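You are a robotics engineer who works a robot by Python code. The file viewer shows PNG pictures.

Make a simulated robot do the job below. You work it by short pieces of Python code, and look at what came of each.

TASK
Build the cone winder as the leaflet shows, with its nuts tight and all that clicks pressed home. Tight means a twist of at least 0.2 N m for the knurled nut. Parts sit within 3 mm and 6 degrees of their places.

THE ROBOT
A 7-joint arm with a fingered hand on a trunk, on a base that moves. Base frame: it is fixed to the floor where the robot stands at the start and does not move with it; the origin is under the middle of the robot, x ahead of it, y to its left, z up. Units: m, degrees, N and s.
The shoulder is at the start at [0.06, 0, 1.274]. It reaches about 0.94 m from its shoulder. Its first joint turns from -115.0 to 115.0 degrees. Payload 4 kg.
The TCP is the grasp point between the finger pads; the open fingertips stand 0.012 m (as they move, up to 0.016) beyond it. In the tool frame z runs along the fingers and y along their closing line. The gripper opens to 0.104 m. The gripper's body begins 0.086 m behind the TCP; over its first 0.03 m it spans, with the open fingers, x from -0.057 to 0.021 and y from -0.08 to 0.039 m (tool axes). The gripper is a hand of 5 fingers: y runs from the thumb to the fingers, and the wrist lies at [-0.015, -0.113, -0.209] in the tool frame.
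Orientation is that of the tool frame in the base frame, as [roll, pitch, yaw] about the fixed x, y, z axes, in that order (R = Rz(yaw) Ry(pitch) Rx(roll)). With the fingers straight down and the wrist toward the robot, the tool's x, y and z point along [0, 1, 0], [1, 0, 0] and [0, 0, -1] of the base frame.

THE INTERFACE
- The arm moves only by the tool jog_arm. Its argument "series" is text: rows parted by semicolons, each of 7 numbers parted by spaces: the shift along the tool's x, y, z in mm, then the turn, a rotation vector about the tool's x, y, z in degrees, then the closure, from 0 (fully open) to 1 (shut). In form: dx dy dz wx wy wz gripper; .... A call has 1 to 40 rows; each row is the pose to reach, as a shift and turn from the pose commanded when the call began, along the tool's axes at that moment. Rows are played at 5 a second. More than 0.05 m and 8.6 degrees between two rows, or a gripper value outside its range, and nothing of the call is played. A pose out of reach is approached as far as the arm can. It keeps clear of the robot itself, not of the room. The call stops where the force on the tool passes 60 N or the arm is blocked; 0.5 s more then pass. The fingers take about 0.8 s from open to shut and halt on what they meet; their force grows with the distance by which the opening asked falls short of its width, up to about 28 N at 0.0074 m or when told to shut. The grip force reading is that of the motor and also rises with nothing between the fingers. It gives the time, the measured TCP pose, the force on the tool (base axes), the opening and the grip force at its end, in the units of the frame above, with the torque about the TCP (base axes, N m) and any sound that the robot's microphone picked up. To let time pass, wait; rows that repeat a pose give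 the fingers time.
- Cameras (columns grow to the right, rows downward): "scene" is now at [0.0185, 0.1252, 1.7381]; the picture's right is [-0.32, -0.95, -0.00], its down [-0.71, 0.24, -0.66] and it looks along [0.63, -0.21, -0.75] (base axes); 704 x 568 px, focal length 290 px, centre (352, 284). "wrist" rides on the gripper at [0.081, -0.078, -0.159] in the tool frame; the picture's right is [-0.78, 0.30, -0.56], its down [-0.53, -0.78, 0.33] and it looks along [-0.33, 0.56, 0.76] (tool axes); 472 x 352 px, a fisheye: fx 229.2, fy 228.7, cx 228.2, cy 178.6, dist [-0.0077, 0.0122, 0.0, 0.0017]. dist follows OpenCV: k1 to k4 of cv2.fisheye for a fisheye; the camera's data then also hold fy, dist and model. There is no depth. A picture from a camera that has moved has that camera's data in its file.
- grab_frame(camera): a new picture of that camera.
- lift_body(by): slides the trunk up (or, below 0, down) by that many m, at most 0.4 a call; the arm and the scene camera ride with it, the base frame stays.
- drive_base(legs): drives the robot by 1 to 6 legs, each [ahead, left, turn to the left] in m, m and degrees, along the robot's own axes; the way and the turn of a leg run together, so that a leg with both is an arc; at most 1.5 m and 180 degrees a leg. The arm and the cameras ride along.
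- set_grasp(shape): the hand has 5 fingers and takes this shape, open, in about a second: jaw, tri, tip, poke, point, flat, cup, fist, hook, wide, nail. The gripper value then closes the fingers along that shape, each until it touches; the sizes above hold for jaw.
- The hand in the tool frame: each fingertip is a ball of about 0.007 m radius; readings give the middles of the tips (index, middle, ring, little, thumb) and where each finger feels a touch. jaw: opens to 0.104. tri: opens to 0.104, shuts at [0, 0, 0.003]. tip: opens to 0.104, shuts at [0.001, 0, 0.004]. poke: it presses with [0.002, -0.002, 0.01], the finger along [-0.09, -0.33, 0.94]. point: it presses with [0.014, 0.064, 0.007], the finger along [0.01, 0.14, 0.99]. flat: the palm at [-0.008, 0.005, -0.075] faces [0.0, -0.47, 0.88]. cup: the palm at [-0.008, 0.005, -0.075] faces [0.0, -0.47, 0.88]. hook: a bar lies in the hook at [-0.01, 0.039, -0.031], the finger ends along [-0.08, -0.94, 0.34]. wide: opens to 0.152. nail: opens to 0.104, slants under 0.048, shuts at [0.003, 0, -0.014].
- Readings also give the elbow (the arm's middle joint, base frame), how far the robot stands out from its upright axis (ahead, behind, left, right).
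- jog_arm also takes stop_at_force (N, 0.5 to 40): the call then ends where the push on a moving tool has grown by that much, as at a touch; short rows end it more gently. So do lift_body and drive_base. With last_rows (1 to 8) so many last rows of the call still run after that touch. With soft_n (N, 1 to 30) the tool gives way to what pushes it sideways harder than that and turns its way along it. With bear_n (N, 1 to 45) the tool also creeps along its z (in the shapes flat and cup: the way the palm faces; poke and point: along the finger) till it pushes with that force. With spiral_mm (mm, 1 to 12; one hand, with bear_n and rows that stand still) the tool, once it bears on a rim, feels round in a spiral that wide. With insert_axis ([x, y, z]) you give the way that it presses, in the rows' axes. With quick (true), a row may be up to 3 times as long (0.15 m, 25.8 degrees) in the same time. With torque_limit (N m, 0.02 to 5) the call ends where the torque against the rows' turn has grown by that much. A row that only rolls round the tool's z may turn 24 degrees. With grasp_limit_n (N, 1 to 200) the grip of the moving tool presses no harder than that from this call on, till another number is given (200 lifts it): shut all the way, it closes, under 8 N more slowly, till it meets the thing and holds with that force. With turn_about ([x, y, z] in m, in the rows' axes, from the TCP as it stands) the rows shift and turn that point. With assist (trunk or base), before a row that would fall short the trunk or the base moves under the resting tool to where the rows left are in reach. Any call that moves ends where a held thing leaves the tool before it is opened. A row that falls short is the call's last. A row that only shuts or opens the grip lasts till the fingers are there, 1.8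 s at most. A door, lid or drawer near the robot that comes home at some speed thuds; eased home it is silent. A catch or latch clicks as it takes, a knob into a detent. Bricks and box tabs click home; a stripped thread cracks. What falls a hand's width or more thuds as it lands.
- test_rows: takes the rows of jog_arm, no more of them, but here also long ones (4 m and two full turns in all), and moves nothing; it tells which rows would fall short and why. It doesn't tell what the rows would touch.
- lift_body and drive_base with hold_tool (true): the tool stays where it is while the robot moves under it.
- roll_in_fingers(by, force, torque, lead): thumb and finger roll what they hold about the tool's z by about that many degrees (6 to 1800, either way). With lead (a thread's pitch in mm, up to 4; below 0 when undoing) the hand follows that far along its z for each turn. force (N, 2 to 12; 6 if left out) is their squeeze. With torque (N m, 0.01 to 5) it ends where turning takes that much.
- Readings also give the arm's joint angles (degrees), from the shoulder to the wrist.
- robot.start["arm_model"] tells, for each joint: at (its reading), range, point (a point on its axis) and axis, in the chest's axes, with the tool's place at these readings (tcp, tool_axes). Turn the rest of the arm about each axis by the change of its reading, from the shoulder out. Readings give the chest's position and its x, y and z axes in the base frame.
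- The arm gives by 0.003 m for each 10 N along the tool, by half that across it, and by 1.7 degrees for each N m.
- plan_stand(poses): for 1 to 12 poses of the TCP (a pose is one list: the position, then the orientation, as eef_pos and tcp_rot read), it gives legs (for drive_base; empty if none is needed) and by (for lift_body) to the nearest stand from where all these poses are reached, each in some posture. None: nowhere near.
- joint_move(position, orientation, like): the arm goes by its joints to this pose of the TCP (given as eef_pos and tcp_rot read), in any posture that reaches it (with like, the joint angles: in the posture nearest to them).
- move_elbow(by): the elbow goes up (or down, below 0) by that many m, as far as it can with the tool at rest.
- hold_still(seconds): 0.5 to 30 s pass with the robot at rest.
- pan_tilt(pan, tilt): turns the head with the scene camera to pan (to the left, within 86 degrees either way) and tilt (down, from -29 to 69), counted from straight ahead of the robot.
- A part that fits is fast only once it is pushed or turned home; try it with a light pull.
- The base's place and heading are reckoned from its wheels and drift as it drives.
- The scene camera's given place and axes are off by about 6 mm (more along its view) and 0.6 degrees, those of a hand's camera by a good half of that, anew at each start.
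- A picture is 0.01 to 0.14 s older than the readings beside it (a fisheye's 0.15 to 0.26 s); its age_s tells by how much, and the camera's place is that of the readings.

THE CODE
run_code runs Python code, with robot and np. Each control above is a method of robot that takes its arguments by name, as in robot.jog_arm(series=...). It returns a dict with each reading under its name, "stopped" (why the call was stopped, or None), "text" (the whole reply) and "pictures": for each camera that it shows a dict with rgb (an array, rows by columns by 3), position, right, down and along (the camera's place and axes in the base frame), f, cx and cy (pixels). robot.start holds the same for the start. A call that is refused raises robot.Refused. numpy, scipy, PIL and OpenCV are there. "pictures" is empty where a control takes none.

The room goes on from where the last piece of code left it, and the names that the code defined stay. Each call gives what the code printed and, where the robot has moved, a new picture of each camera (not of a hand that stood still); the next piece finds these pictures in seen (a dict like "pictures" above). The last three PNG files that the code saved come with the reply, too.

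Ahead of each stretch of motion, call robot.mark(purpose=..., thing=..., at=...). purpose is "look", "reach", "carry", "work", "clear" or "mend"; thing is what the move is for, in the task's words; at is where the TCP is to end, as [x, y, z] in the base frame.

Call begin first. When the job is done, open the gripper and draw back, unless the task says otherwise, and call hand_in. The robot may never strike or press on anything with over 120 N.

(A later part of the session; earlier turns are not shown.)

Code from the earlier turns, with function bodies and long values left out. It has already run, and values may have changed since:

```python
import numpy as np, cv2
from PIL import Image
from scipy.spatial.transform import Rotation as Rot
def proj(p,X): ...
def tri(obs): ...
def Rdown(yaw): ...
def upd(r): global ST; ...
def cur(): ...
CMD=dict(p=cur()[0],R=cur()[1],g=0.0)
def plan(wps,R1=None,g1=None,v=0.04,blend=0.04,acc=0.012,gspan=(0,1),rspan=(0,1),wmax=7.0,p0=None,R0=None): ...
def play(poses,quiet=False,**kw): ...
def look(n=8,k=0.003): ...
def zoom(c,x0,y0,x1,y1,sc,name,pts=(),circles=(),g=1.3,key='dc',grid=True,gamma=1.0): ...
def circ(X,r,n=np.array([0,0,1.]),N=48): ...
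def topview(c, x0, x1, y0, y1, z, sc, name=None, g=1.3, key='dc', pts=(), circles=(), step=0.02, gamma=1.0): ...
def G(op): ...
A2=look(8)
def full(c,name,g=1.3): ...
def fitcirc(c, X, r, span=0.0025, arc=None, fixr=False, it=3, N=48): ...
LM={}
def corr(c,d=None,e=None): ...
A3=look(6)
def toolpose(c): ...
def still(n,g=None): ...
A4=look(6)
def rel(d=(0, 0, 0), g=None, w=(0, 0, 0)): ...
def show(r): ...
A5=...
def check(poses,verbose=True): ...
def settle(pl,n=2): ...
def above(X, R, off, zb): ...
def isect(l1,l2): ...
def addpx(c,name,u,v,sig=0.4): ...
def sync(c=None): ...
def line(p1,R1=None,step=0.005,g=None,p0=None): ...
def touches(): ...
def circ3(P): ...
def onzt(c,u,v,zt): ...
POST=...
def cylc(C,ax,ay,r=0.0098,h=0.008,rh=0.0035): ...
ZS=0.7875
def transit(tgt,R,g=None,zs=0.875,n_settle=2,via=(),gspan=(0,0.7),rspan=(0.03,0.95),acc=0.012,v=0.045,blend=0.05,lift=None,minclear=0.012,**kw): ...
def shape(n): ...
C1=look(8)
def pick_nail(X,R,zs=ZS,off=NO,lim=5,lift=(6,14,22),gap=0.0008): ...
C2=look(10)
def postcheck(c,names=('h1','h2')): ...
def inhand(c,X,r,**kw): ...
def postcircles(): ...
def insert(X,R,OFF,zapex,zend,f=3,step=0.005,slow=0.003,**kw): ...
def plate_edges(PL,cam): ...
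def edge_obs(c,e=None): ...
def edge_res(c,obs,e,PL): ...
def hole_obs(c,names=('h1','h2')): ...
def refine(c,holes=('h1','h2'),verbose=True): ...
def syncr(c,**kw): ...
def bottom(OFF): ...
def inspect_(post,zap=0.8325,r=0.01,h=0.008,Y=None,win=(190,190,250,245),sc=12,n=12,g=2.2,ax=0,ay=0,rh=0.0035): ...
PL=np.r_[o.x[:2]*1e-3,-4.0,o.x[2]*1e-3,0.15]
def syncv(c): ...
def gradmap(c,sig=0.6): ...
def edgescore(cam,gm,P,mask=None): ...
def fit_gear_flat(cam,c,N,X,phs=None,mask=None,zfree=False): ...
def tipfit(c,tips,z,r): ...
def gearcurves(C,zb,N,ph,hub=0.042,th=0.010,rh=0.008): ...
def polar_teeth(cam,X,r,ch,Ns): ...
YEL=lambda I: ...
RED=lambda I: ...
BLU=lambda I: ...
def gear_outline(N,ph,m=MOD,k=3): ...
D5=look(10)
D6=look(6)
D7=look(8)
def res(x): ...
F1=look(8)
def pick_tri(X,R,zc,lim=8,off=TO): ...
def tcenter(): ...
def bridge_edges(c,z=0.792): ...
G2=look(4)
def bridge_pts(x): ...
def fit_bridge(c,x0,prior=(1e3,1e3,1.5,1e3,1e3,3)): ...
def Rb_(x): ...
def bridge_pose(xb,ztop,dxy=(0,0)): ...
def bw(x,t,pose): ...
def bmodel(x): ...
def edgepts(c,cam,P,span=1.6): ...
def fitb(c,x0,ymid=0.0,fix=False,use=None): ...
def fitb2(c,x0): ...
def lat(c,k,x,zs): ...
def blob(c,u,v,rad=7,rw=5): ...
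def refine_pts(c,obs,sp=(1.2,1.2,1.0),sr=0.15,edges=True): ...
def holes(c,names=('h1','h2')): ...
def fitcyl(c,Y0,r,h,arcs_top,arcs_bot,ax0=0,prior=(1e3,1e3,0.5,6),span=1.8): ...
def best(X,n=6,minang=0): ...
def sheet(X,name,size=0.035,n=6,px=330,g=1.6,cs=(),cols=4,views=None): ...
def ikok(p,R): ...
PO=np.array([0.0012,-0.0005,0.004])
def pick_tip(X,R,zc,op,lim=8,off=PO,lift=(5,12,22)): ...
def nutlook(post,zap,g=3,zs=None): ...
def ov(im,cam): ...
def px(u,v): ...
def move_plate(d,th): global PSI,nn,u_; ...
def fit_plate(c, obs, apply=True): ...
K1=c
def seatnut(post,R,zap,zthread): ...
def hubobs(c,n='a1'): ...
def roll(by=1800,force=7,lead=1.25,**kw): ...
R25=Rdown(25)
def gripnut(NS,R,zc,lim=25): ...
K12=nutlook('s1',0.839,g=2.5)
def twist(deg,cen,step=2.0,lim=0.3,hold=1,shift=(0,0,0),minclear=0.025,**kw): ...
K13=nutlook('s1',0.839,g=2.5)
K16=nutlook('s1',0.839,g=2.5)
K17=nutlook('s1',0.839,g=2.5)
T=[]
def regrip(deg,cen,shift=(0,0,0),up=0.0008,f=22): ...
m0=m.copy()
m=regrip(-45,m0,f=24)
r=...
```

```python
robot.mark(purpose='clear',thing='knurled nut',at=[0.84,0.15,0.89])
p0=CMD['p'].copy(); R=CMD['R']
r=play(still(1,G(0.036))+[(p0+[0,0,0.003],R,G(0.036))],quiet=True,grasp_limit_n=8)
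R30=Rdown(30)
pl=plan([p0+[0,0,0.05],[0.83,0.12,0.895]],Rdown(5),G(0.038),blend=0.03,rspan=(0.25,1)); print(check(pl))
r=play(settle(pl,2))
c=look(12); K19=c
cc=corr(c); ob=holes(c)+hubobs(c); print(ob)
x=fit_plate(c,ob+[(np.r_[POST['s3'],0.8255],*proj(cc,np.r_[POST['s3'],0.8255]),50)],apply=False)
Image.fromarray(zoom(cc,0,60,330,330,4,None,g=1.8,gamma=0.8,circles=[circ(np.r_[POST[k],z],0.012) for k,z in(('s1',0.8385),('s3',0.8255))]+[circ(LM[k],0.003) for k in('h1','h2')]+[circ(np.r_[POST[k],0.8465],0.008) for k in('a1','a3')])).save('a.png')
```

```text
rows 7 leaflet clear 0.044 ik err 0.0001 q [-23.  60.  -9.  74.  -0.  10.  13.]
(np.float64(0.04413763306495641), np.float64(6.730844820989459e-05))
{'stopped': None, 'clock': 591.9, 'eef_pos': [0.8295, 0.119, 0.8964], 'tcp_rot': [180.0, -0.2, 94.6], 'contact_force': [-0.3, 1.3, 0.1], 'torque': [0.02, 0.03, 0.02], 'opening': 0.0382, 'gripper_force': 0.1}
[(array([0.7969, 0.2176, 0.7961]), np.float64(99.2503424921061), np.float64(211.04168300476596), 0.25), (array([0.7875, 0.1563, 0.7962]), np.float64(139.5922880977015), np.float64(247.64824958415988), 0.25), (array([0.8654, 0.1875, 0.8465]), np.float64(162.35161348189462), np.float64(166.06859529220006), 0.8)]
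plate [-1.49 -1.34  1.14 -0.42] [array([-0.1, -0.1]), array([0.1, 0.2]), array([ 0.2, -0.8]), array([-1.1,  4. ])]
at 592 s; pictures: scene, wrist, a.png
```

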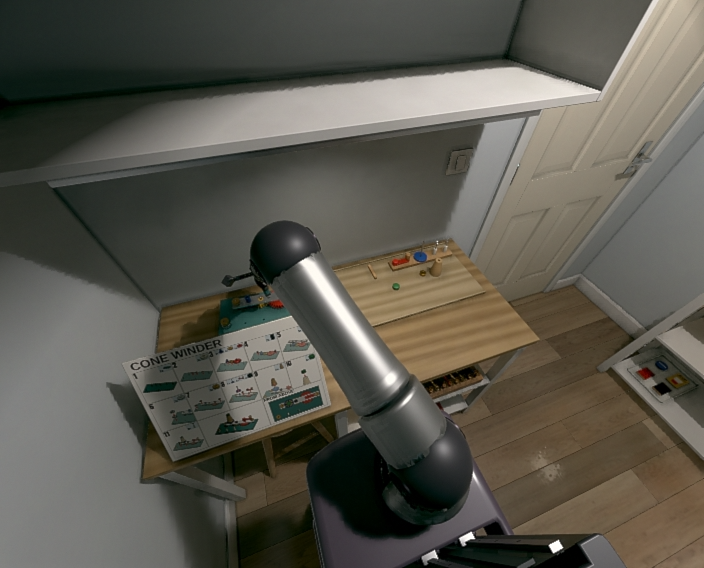

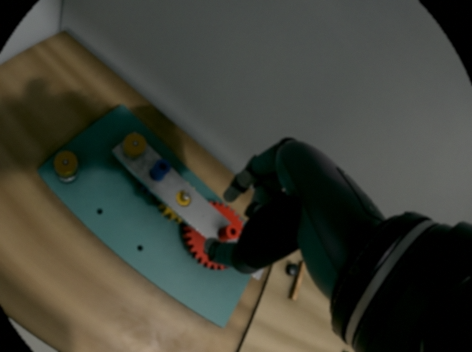

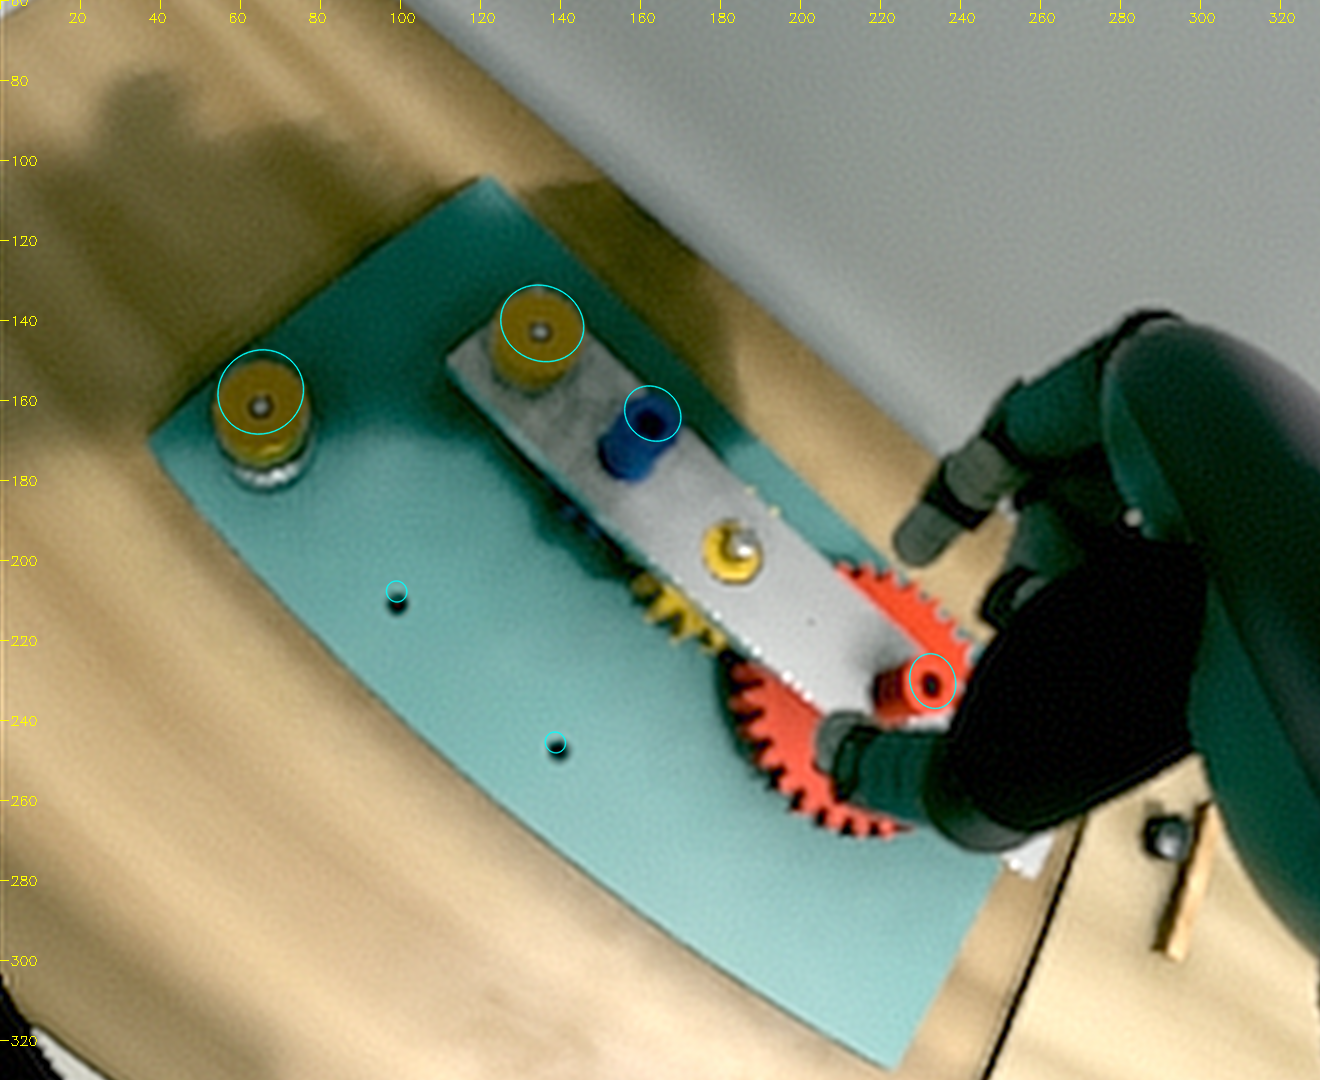

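```python
ob=holes(K19)+hubobs(K19)+[(np.r_[POST['s3'],0.8255],65.3,161.5,0.4),(np.r_[POST['s1'],0.8385],135.0,143.0,0.4),(np.r_[POST['a3'],0.8465],*blob(K19,232.7,231,rad=2,rw=3.5),0.5)]
fit_plate(K19,ob); print(POST,PL)
cc=refine_pts(K19,holes(K19)); 
# the black cap, seen from here and from earlier pictures
sheet([0.873,-0.079,0.795],'a.png',size=0.025,n=8)
robot.mark(purpose='reach',thing='knurled nut',at=[0.768,-0.4727,0.801])
print(robot.plan_stand(poses=[[0.85,-0.51,0.87,180,0,65],[0.865,0.187,0.93,180,0,115]])['text'])
```

```text
plate [-1.45 -1.65  0.78 -1.17] [array([ 0.1, -0.3]), array([-0. ,  0.1]), array([ 0.4, -0.4]), array([-0.8, -0. ]), array([-0.2,  0.2]), array([0.7, 0.1])]
{'a1': array([0.8634, 0.1862]), 'a2': array([0.8588, 0.145 ]), 'a3': array([0.8488, 0.079 ]), 's1': array([0.8687, 0.2262]), 's2': array([0.8405, 0.0178]), 's3': array([0.806 , 0.2751])} [ 0.8373  0.1469 -7.4883  0.2996  0.1489]
refine_pts 36 [ 0.32  0.8   0.88 -0.19  0.06 -0.27] [array([-0.2, -0.4]), array([-0.1, -0.1])] tcp shift [-0.2 -0.2  1. ]
legs: [[0.0, -0.075, 0.0], [0.0, 0.0, -15.0]]
by: -0.1
at 592 s; pictures: scene, wrist, a.png
```

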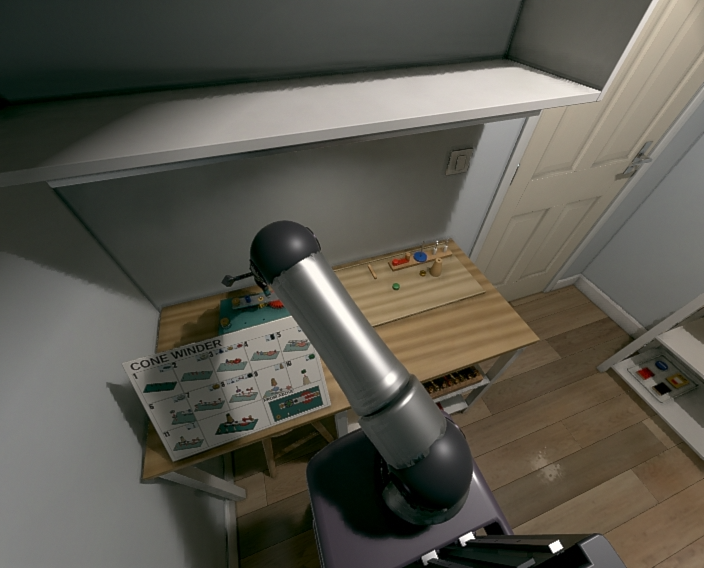

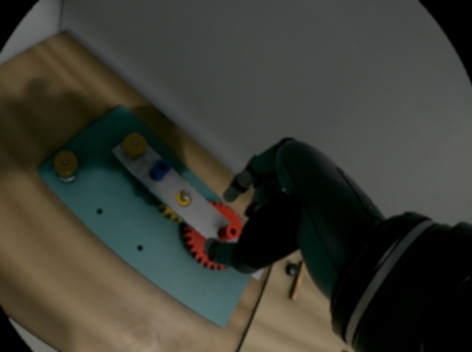

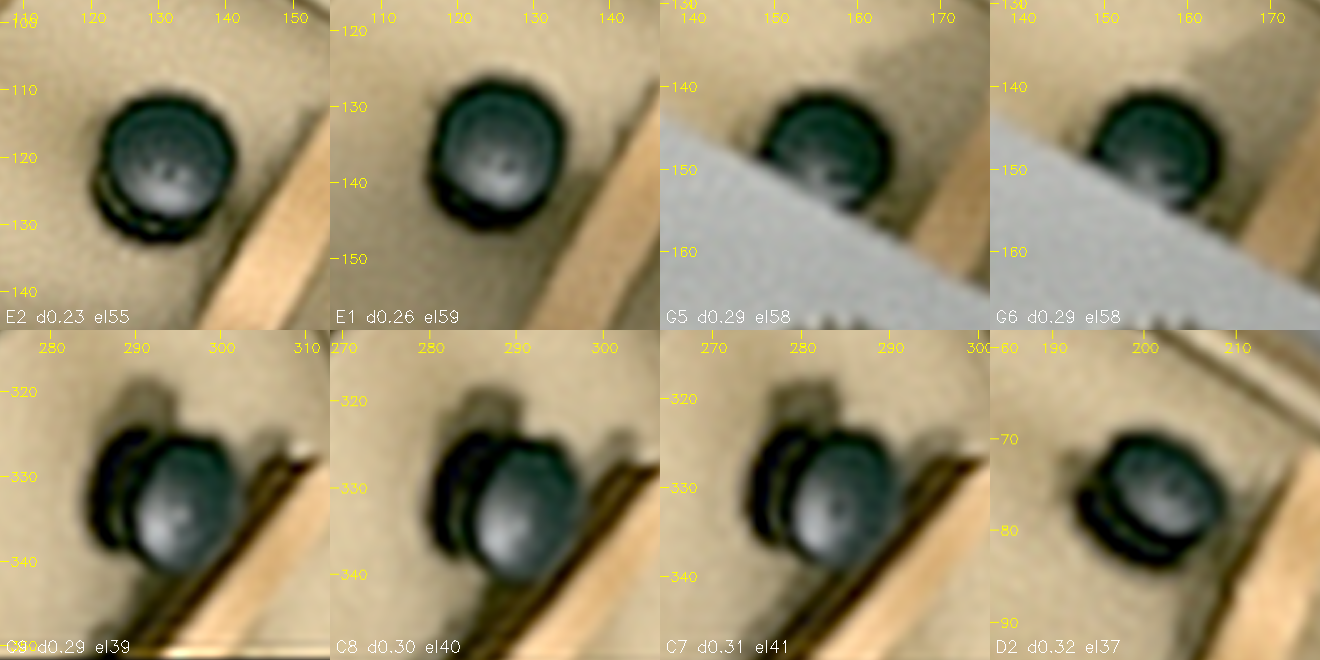

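```python
r=upd(robot.drive_base(legs=[[0.0,-0.11,0.0]])); print(r['text']); CMD['p'],CMD['R']=cur()
r=upd(robot.hold_still(seconds=0.5))
c=look(12); M1=c; cc=corr(c)
Image.fromarray(zoom(cc,0,0,330,330,4,None,g=1.6,gamma=0.8,circles=[circ(np.r_[POST[k],z],0.012) for k,z in(('s1',0.8385),('s3',0.8255))]+[circ(LM[k],0.003) for k in('h1','h2')]+[circ(np.r_[POST[k],0.8465],0.008) for k in('a1','a3')]+[circ(np.r_[POST['s2'],0.8255],0.003)])).save('a.png')
```

```text
clock: 593.5
eef_pos: [0.8239, 0.0105, 0.8972]
tcp_rot: [-179.9, -0.3, 94.7]
contact_force: [-0.1, 0.0, -0.6]
torque: [0.01, 0.0, -0.01]
opening: 0.0382
gripper_force: 0.0
shape: tip
fingertips: [[0.0007, 0.0262, 0.0041], [-0.0089, -0.0039, -0.0481], [-0.0249, -0.0073, -0.0557], [-0.0361, -0.0083, -0.0626], [0.0004, -0.0272, 0.0032]]
joint angles: [-22.9, 60.0, -8.6, 74.0, -0.8, 9.9, 13.7]
elbow: [0.4558, -0.0518, 1.346]
trunk travel left (down, up): [-0.753, 0.237]
robot x, y, heading: [0.1084, -0.1512, -3.0]
stands out: [0.75, 0.276, 0.276, 0.276]
chest position: [0.1143, -0.149, 1.1721]
chest axes: [[0.9983, -0.0581, -0.0021], [0.0581, 0.9983, -0.0011], [0.0021, 0.001, 1.0]]
head pan, tilt: [-18.8, 48.4]
at 594 s; pictures: scene, wrist, a.png
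```

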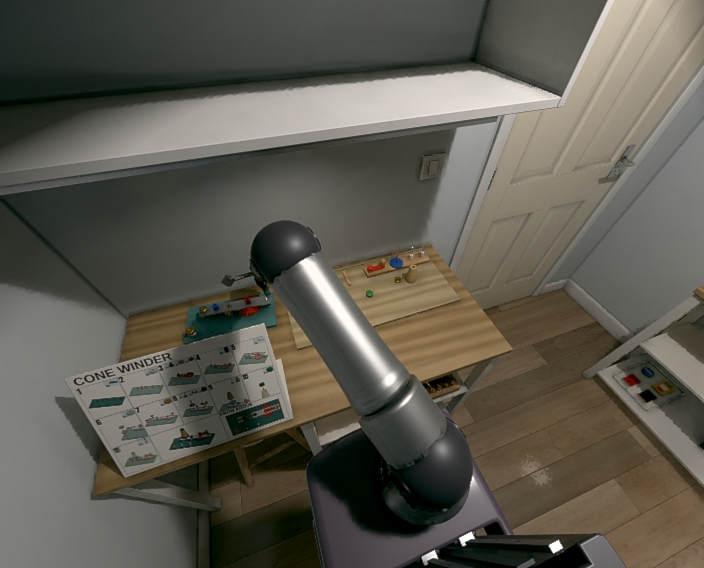

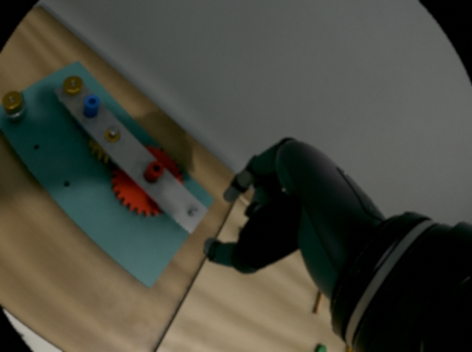

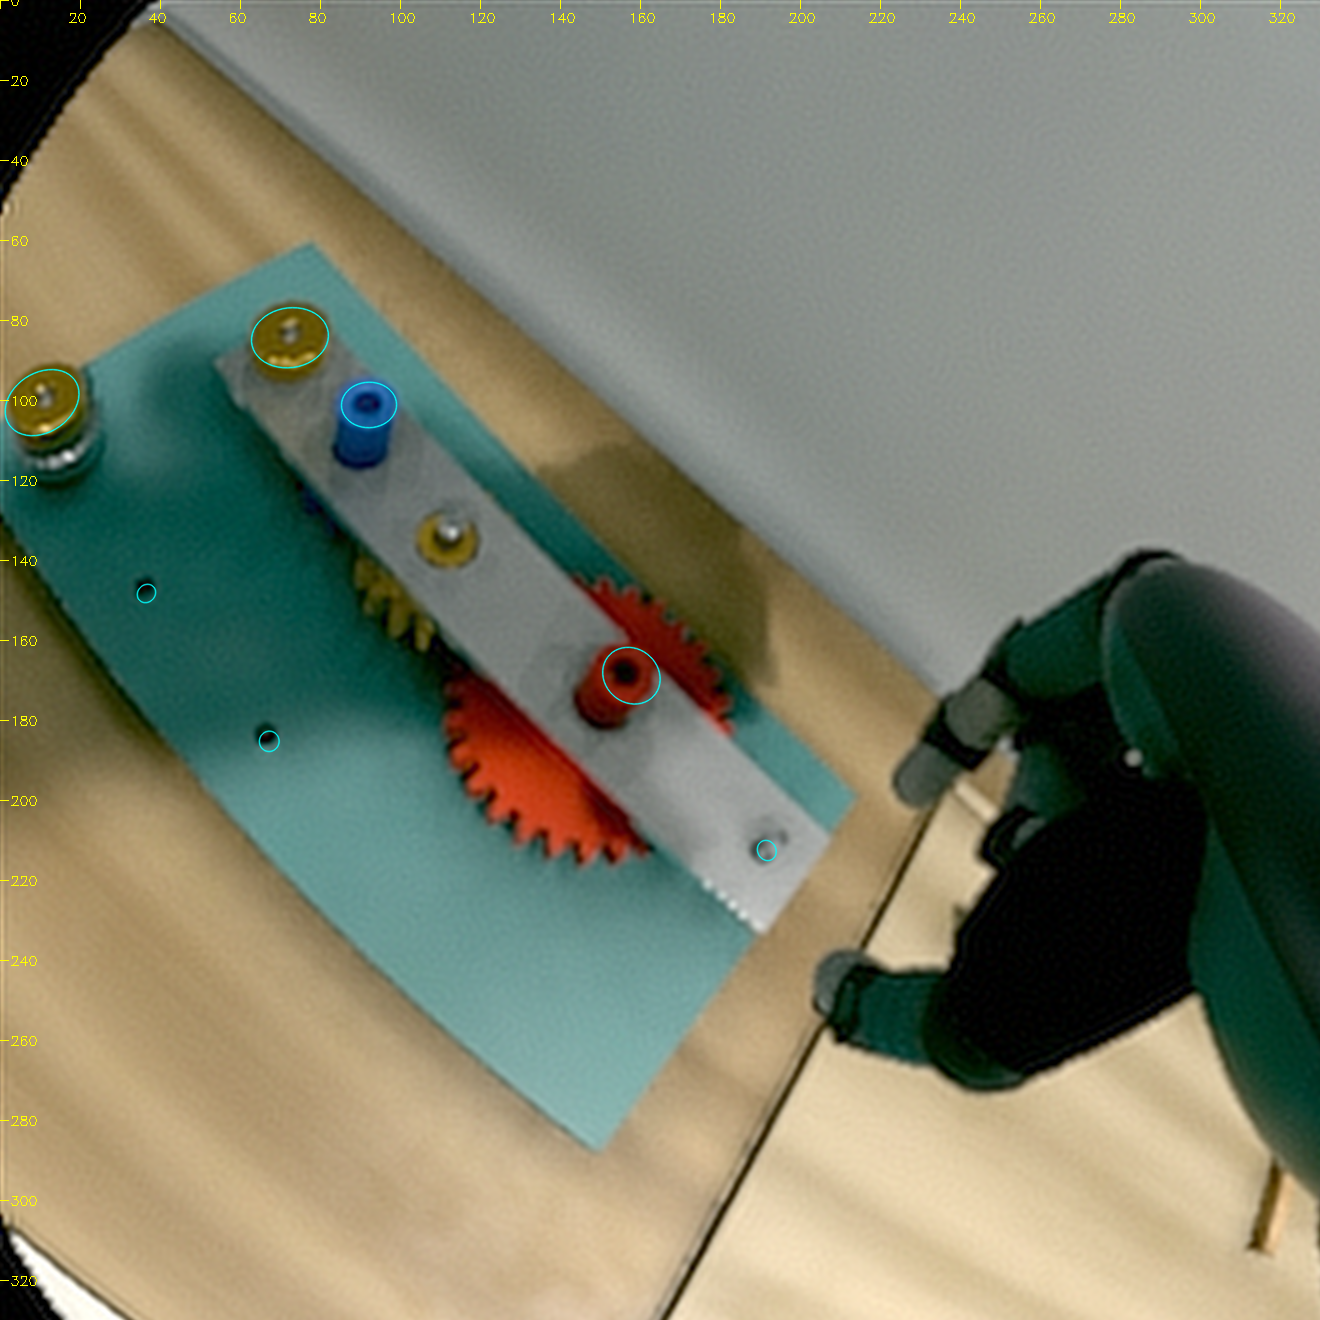

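```python
ob=holes(M1)+[(np.r_[POST['a1'],0.8465],*blob(M1,92,101,rad=2,rw=3.5),0.6),(np.r_[POST['s3'],0.8255],11.3,99.5,0.6),(np.r_[POST['s1'],0.8385],72.5,83.2,0.5),(np.r_[POST['a3'],0.8465],*blob(M1,156.3,168,rad=2,rw=4),0.4)]
fit_plate(M1,ob); print(POST,PL)
names={id(v):k for k,v in globals().items() if isinstance(v,dict) and 'dc' in v and k not in('c','cc','cam','v','T','sv_','cc0')}
sheet([0.757,-0.52,0.835],'a.png',size=0.065,n=8,px=340)
sheet([0.85,-0.51,0.86],'b.png',size=0.075,n=8,px=340)
sheet([0.845,-0.60,0.84],'c.png',size=0.07,n=8,px=340)
```

```text
plate [ 0.78  1.92 -0.55 -0.85] [array([ 0.2, -0. ]), array([-0.1,  0.2]), array([-0.1, -0.7]), array([-0.5, -0.8]), array([-0., -0.]), array([ 0.2, -0.1])]
{'a1': array([0.8645, 0.1878]), 'a2': array([0.8595, 0.1467]), 'a3': array([0.8489, 0.0808]), 's1': array([0.8703, 0.2278]), 's2': array([0.84  , 0.0197]), 's3': array([0.808 , 0.2774])} [ 0.838   0.1488 -8.0416  0.2996  0.1489]
at 594 s; pictures: a.png, b.png, c.png
```

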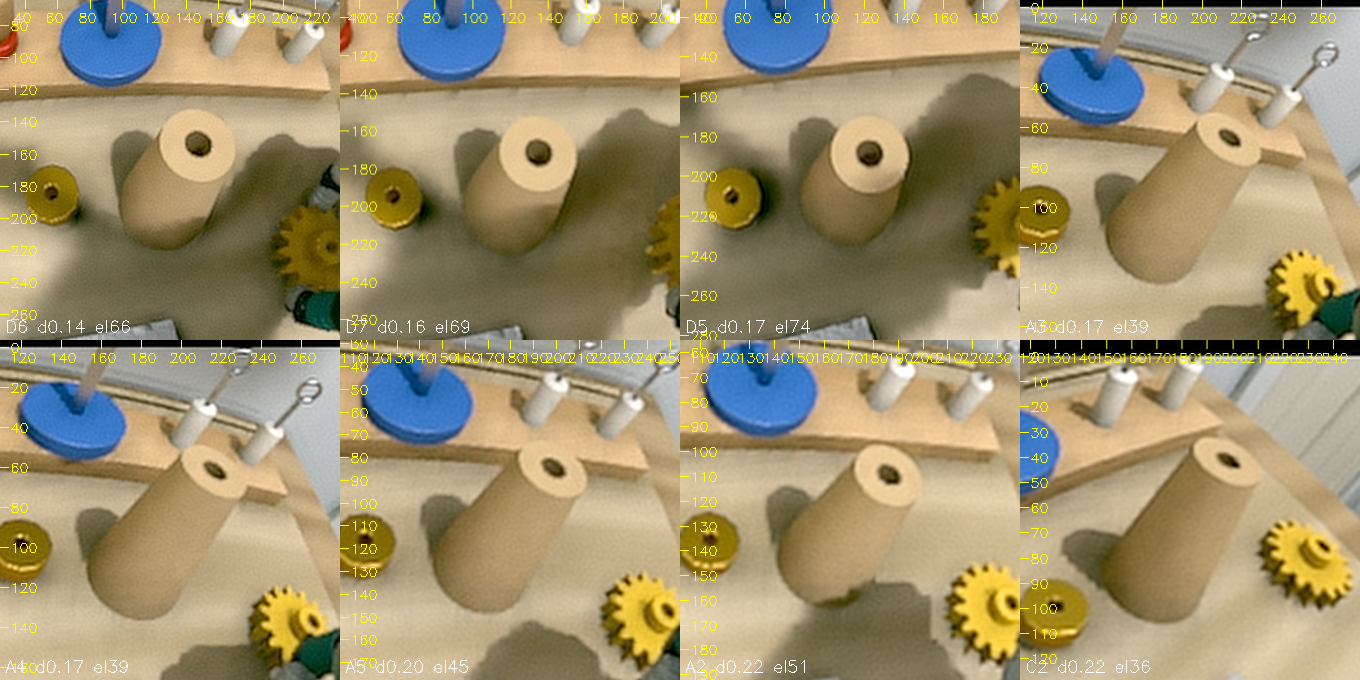

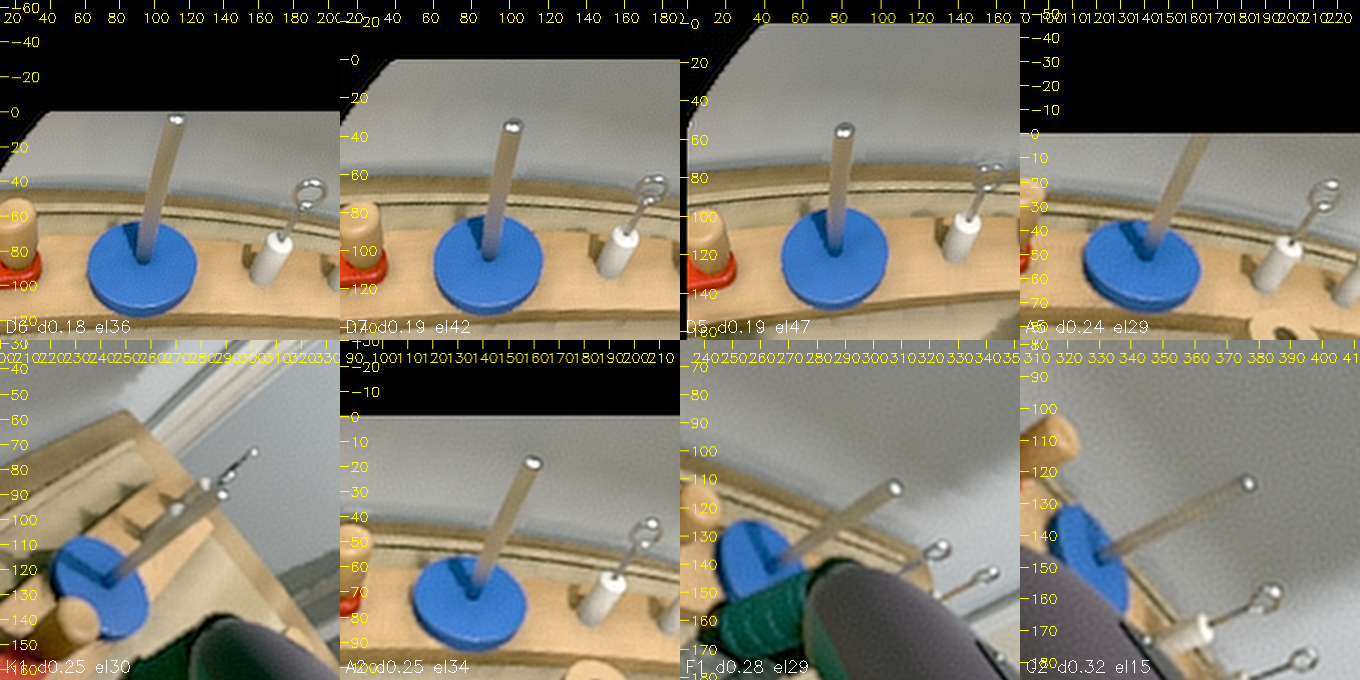

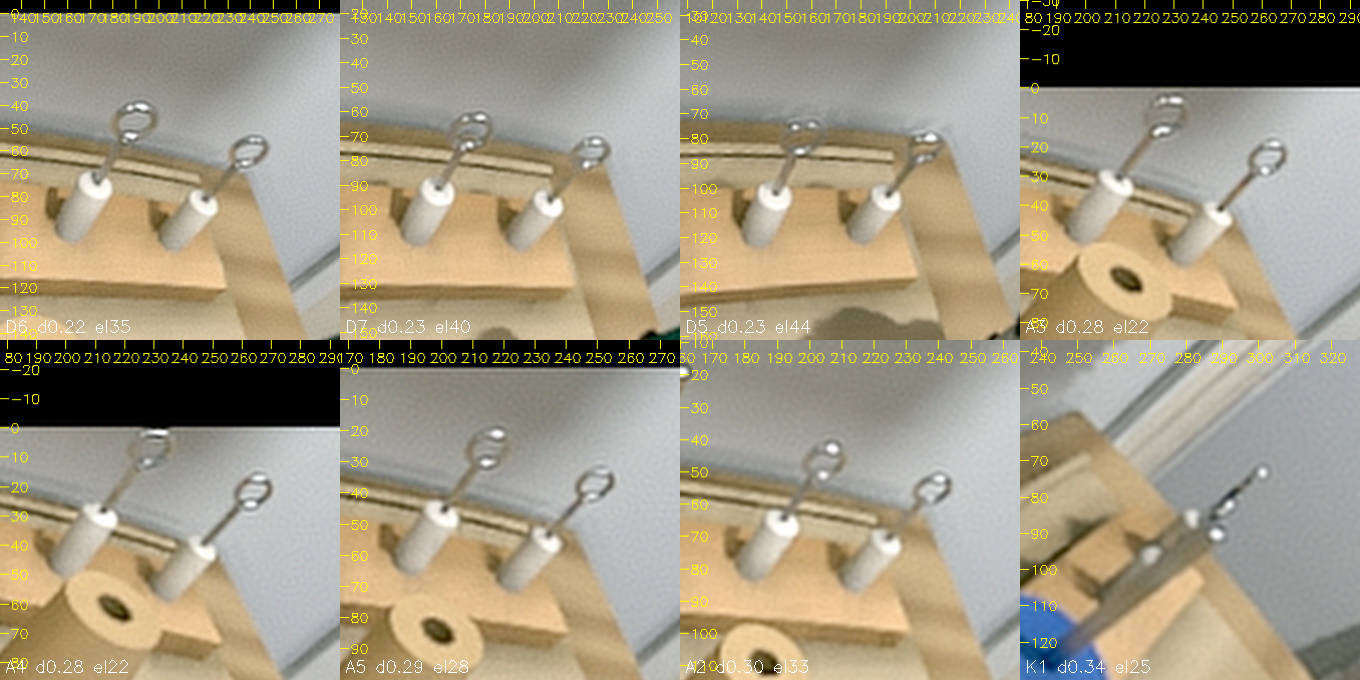

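```python
def T3(name,obs):
    X,res=tri([(corr(v,None,v.get('e') if v.get('base')==A2.get('base') and v in (None,) else None),u,w) for v,u,w in obs]) if False else tri([(corr(v),u,w) for v,u,w in obs]); print(name,(X*1e3).round(1),[tuple(r_) for r_ in np.array(res).round(1).tolist()]); return X
def bright(c,u,v,rad=3):
    I=cv2.GaussianBlur(c['avg'].mean(2).astype(np.float32),(0,0),0.8); u0,v0=int(round(u)),int(round(v)); sub=I[max(v0-rad,0):v0+rad+1,u0-rad:u0+rad+1]; w=np.clip(sub-(sub.max()+np.median(sub))/2,0,None); yy,xx=np.mgrid[max(v0-rad,0):v0+rad+1,u0-rad:u0+rad+1]; return (w*xx).sum()/w.sum(),(w*yy).sum()/w.sum()
CT=T3('conetop',[(v,*blob(v,u,w,rad=3,rw=rw)) for v,u,w,rw in ((D6,147.5,154,9),(D5,126,188,8),(D7,137,171,8),(A4,216,60,7),(A2,188,110,6),(C2,207,47,6))])
for v in (D6,D5,A2): print(fitcirc(corr(v),CT,0.012), fitcirc(corr(v),np.r_[CT[:2],ZS+0.001],0.021,arc=(110,230)))
ST_=T3('rodtop',[(v,*bright(v,u,w)) for v,u,w in ((D6,112,5),(D7,101.5,35),(D5,81,56),(A2,160,18.5),(F1,308,113),(G2,376,124),(K1,288,90))])
P1=T3('pin1top',[(D6,178,72),(D7,160.5,92),(D5,146,102),(A4,213,29),(A2,193,64),(K1,270.5,95.5)])
P2=T3('pin2top',[(D6,221,81),(D7,206,97),(D5,190,103),(A4,246.5,40),(A2,224.5,71),(K1,281.5,86)])
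E1=T3('eye1',[(D6,193,47),(D7,174.5,67),(D5,155.5,79),(A3,227,9),(A2,206,46),(A5,215,26)]); E2=T3('eye2',[(D6,238,60),(D7,223.5,77),(D5,206.5,83),(A3,261,23),(A2,238.5,55),(A5,249,38)])
for z in (0.805,0.81,0.815): print(z,[fitcirc(corr(v),np.r_[ST_[:2],z],0.027,arc=(-80,80),span=0.004)[:2] for v in (D6,C1)],fitcirc(corr(K1),np.r_[ST_[:2],z],0.027,arc=(-170,-10),span=0.004)[:2])
sheet([0.858,-0.42,0.82],'a.png',size=0.06,n=8,px=340)
```

```text
conetop [ 755.3 -524.4  859.4] [(-0.4, 0.0), (1.2, -0.8), (-1.9, -2.6), (0.2, 0.1), (-0.3, 0.9), (1.3, 0.8)]
(array([ 0.7559, -0.5244,  0.8594]), np.float64(0.012785914975096848), np.float64(0.06727668312245422)) (array([ 0.7573, -0.5245,  0.7885]), np.float64(0.023209117300770164), np.float64(0.24405907051203832))
(array([ 0.7554, -0.5236,  0.8594]), np.float64(0.01298849283481973), np.float64(0.08030027943723977)) (array([ 0.7555, -0.5234,  0.7885]), np.float64(0.022296194293539844), np.float64(0.1878928962479584))
(array([ 0.7567, -0.525 ,  0.8594]), np.float64(0.0130222457901617), np.float64(0.18108999917188054)) (array([ 0.7567, -0.5255,  0.7885]), np.float64(0.021458701112518564), np.float64(0.14937740226999469))
rodtop [ 842.3 -505.3  888.3] [(-0.7, 0.1), (-1.0, -0.8), (1.4, -0.7), (-1.6, 0.8), (0.8, 0.3), (-1.3, 0.7), (1.4, -1.7)]
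pin1top [ 843.1 -573.2  830.4] [(-3.5, 1.6), (1.3, -2.4), (2.1, -1.4), (-0.4, 0.7), (-1.3, 1.6), (1.4, -0.7)]
pin2top [ 839.9 -622.2  829.9] [(-0.8, 1.0), (-0.8, -1.7), (1.7, -0.6), (-0.5, 1.1), (-1.3, 0.8), (1.2, -0.9)]
eye1 [ 841.7 -571.5  864.1] [(-2.6, -0.4), (-0.2, -0.7), (2.9, -0.5), (2.4, -2.0), (-1.7, 1.0), (-0.5, 1.9)]
eye2 [ 841.1 -623.1  862.2] [(1.8, -0.1), (-1.5, -1.7), (0.4, -0.3), (2.2, -0.5), (-1.2, 0.7), (-1.2, 1.4)]
0.805 [(array([ 0.84  , -0.5056,  0.805 ]), np.float64(0.03109862128171801)), (array([ 0.8483, -0.5065,  0.805 ]), np.float64(0.024938744763680104))] (array([ 0.8435, -0.5077,  0.805 ]), np.float64(0.0283591427632013))
0.81 [(array([ 0.8447, -0.5056,  0.81  ]), np.float64(0.027344316967649804)), (array([ 0.8459, -0.5064,  0.81  ]), np.float64(0.02742426558143168))] (array([ 0.8441, -0.5017,  0.81  ]), np.float64(0.02758819241544362))
0.815 [(array([ 0.8403, -0.505 ,  0.815 ]), np.float64(0.026461682119583538)), (array([ 0.8413, -0.5018,  0.815 ]), np.float64(0.026628860836796005))] (array([ 0.8451, -0.5006,  0.815 ]), np.float64(0.024705541702353475))
at 594 s; pictures: a.png
```

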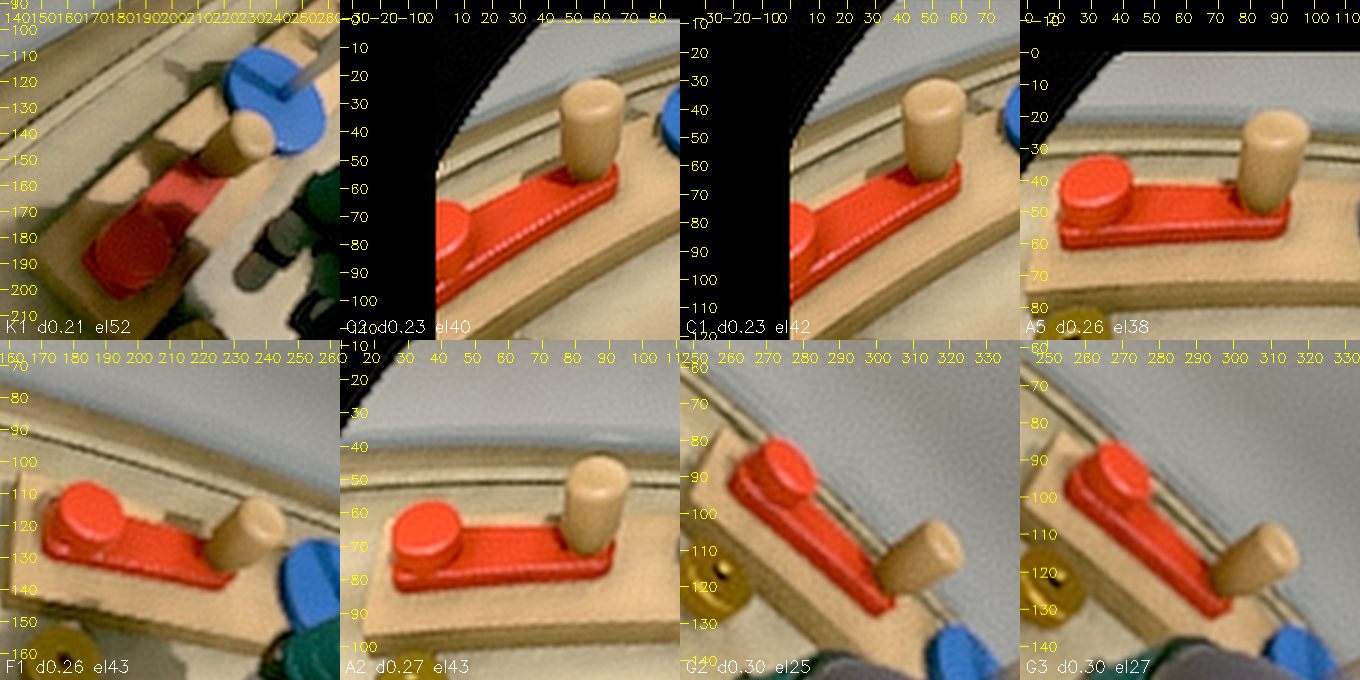

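```python
def Rt(yaw,ty=0,tx=0): return Rdown(yaw)@Rot.from_euler('yx',[ty,tx],degrees=True).as_matrix()
DR=np.array([0.0008,0.0018])   # wheel drift since the map
Rn2=Rt(26,-12); N2=LM['n2'][:2]+DR
print(Rn2@[0,0,-1])
r=transit(above(N2,Rn2,PO,0.822),Rn2,G(0.037),zs=0.878,via=[[0.775,-0.25,0.885]],rspan=(0.03,0.7),blend=0.03,acc=0.01)
c=look(10); M2=c; cc=corr(c); full(c,'b.png')
X,rr,e=fitcirc(cc,np.r_[N2,0.8005],0.0122,arc=(-110,80)); print(X,rr,e)
cs=[circ(X,0.012),circ(X,0.003),circ(X-[0,0,0.010],0.012)]
Image.fromarray(np.hstack([zoom(cc,185,195,240,250,12,None,g=1.8),zoom(cc,185,195,240,250,12,None,g=1.8,circles=cs)])).save('a.png'); print(toolpose(c)[0],cur()[0],CMD['p'])
```

```text
[-0.0911  0.1869  0.9781]
rows 16 leaflet clear 0.094 ik err 0.0000 q [ 56.  85.  52.  60. -36.  26. -59.]
{'stopped': None, 'clock': 598.6, 'eef_pos': [0.7681, -0.4689, 0.825], 'tcp_rot': [179.9, 12.0, 115.8], 'contact_force': [-0.5, -0.5, 0.1], 'torque': [0.01, -0.03, 0.0], 'opening': 0.0375, 'gripper_force': 0.1}
[55.3, 83.7, 50.1, 60.7, -34.3, 25.0, -59.4]
[ 0.7674 -0.4723  0.8005] 0.012420278405752234 0.22992842877456698
[ 0.7686 -0.4707  0.8254] [ 0.7681 -0.4689  0.825 ] [ 0.7689 -0.4708  0.8262]
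at 599 s; pictures: scene, wrist, b.png, a.png
```

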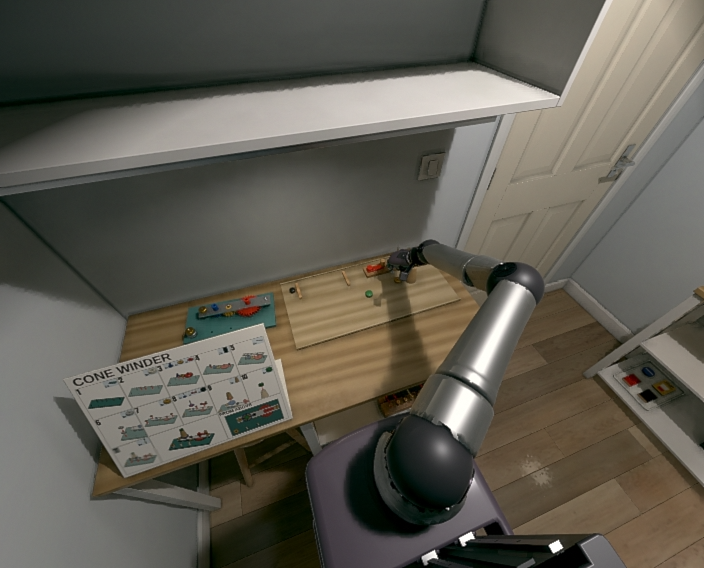

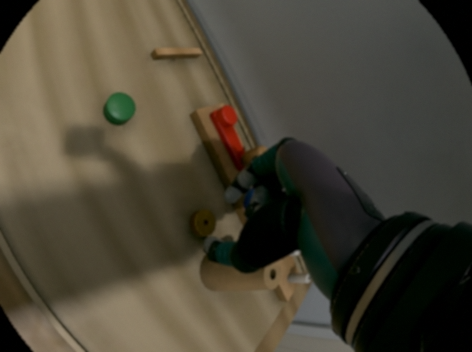

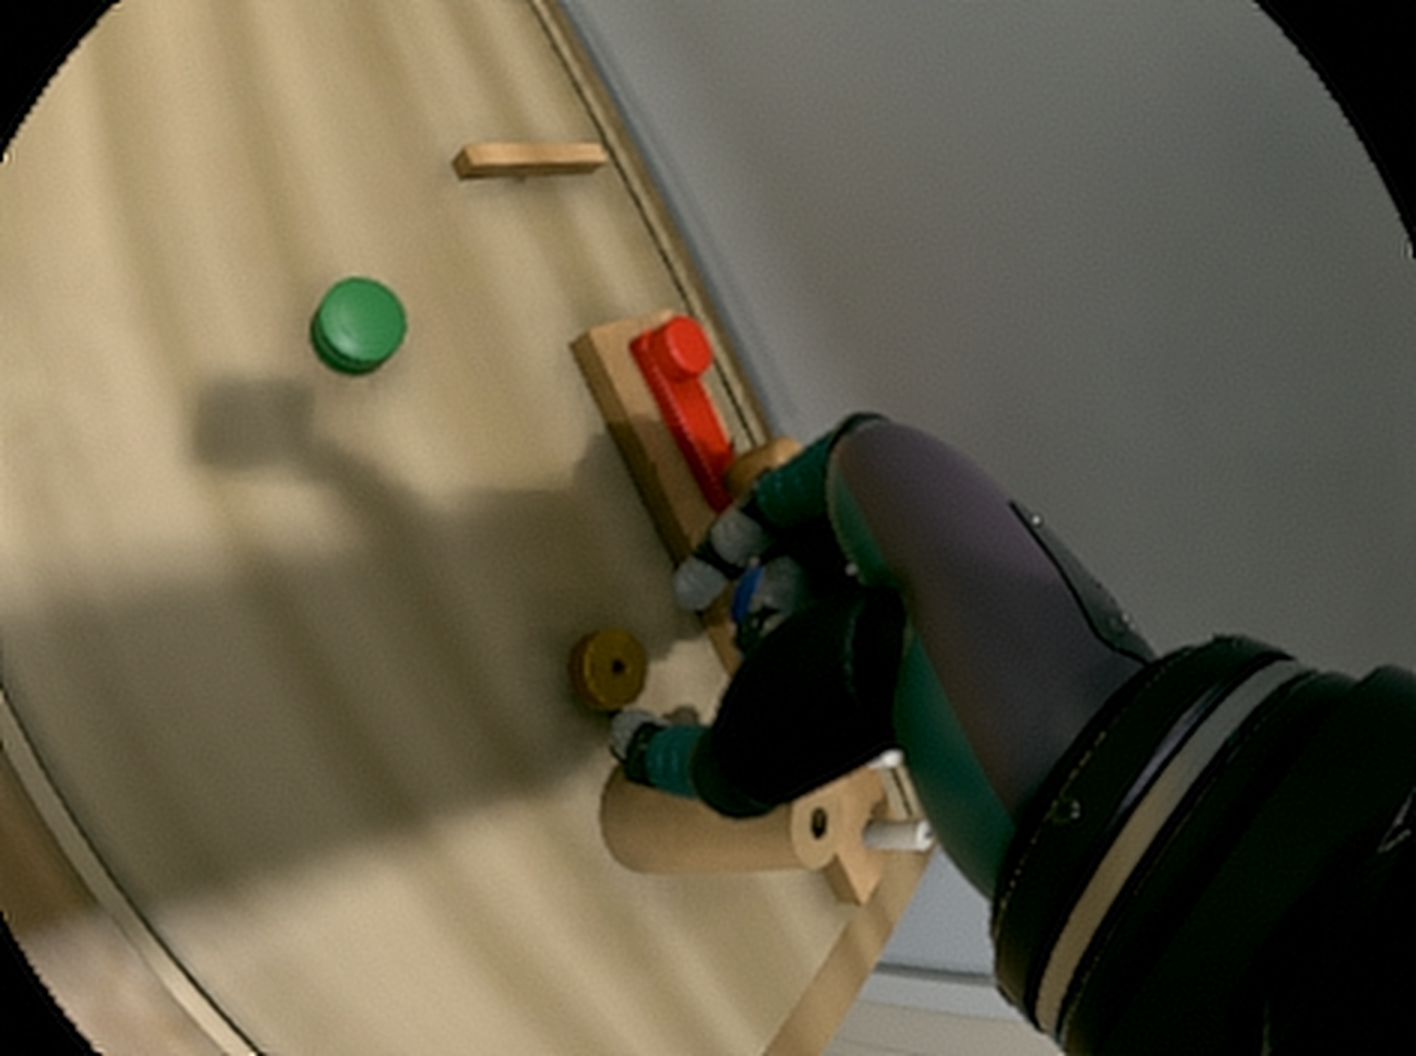

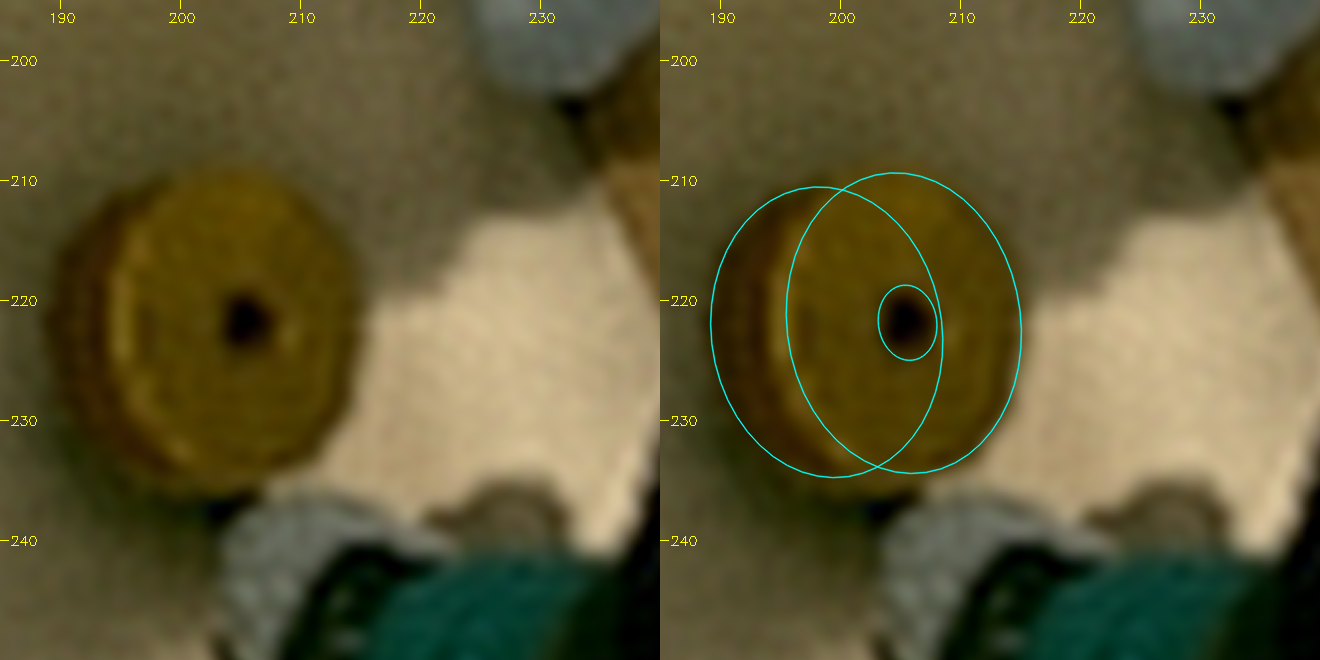

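```python
sync(M2); N2=np.array([0.7672,-0.4721])
r=pick_tip(N2,Rn2,0.7968,0.036,lift=None); m=tcenter()
assert r['stopped'] is None and 0.019<r['opening']<0.027
Rs2=Rt(50,-12); nz=Rn2.T@np.array([0,0,-1.]); OFF=np.array([0.0005,-0.0004,0.0037])+nz*0.008; print(OFF)
robot.mark(purpose='carry',thing='knurled nut',at=[float(v) for v in above(POST['s2'],Rs2,OFF,0.831)])
p0=CMD['p']
r=transit(above(POST['s2'],Rs2,OFF,0.850),Rs2,None,zs=0.875,lift=[p0[0]-0.003,p0[1]+0.008,0.875],via=[[0.775,-0.3,0.878]],rspan=(0.3,0.9),minclear=0.03,acc=0.01,blend=0.035); tcenter()
c=look(20); M3=c; cc=refine_pts(c,holes(c)+[(np.r_[POST['a3'],0.8465],*blob(c,*proj(corr(c),np.r_[POST['a3'],0.8465]),rad=4,rw=4),0.4)]); p,R=c['tp']; print('post in tool',(R.T@(np.r_[POST['s2'],0.839]-p)*1e3).round(1),p)
full(c,'b.png',1.5)
def nutmodel(p,R,C,tilt): return [p+v@R.T for v in cylc(C,tilt,0,r=0.012,h=0.011,rh=0.003)]
YT=(np.array([0.0005,-0.0004,0.0037])-nz*0.004)*1e3
Image.fromarray(np.hstack([zoom(cc,180,185,250,255,10,None,g=2,gamma=0.7),zoom(cc,180,185,250,255,10,None,g=2,gamma=0.7,circles=[circ(np.r_[POST['s2'],0.826],0.003),circ(np.r_[POST['s2'],0.837],0.003)]+nutmodel(p,R,YT,-12))])).save('a.png')
```

```text
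[0.7683, -0.4713, 0.8016] [0.6, 0.0, -0.1] None None [[-0.0002, 0.0246, 0.0037], [-0.0089, -0.0039, -0.0481], [-0.0249, -0.0073, -0.0557], [-0.0361, -0.0083, -0.0626], [0.0001, -0.0258, 0.0027]]
{'stopped': None, 'clock': 601.8, 'eef_pos': [0.7682, -0.4711, 0.8013], 'tcp_rot': [179.9, 11.9, 116.3], 'contact_force': [-0.5, -0.6, 0.8], 'torque': [-0.02, 0.0, 0.0], 'opening': 0.0195, 'gripper_force': 7.7}
mean force: [-0.05, -0.16, 0.2]
fingertips: [[0.0018, 0.0146, 0.0038], [-0.0076, -0.004, -0.0563], [-0.0245, -0.0053, -0.0639], [-0.0362, -0.006, -0.0695], [0.0, -0.019, 0.0038]]
touch: [[0.0001, 0.0111, 0.0037], -, -, -, [0.0012, -0.0138, 0.0028]]
joint angles: [55.1, 87.2, 50.6, 58.2, -34.5, 24.9, -62.0]
touch mid [ 0.6 -1.3  3.3]
[ 0.0022 -0.0004  0.0115]
rows 17 leaflet clear 0.082 ik err 0.0001 q [  4.  73.  34.  64. -34.  16. -29.]
{'stopped': None, 'clock': 606.6, 'eef_pos': [0.8361, 0.0209, 0.8616], 'tcp_rot': [-179.7, 12.0, 140.5], 'contact_force': [0.6, 0.0, -0.4], 'torque': [0.03, -0.02, -0.01], 'opening': 0.0194, 'gripper_force': 8.1}
[3.9, 72.0, 33.5, 65.7, -32.4, 15.0, -30.2]
touch mid [ 1.9 -0.5  3.4]
refine_pts 69 [ 1.35 -0.13  1.82 -0.1   0.08  0.09] [array([0.3, 0.1]), array([-0.2, -0. ]), array([0.1, 0.3])] tcp shift [ 1.2 -0.2  1.6]
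post in tool [ 1.9  1.1 23.7] [0.8371 0.0208 0.8626]
at 607 s; pictures: scene, wrist, b.png, a.png
```

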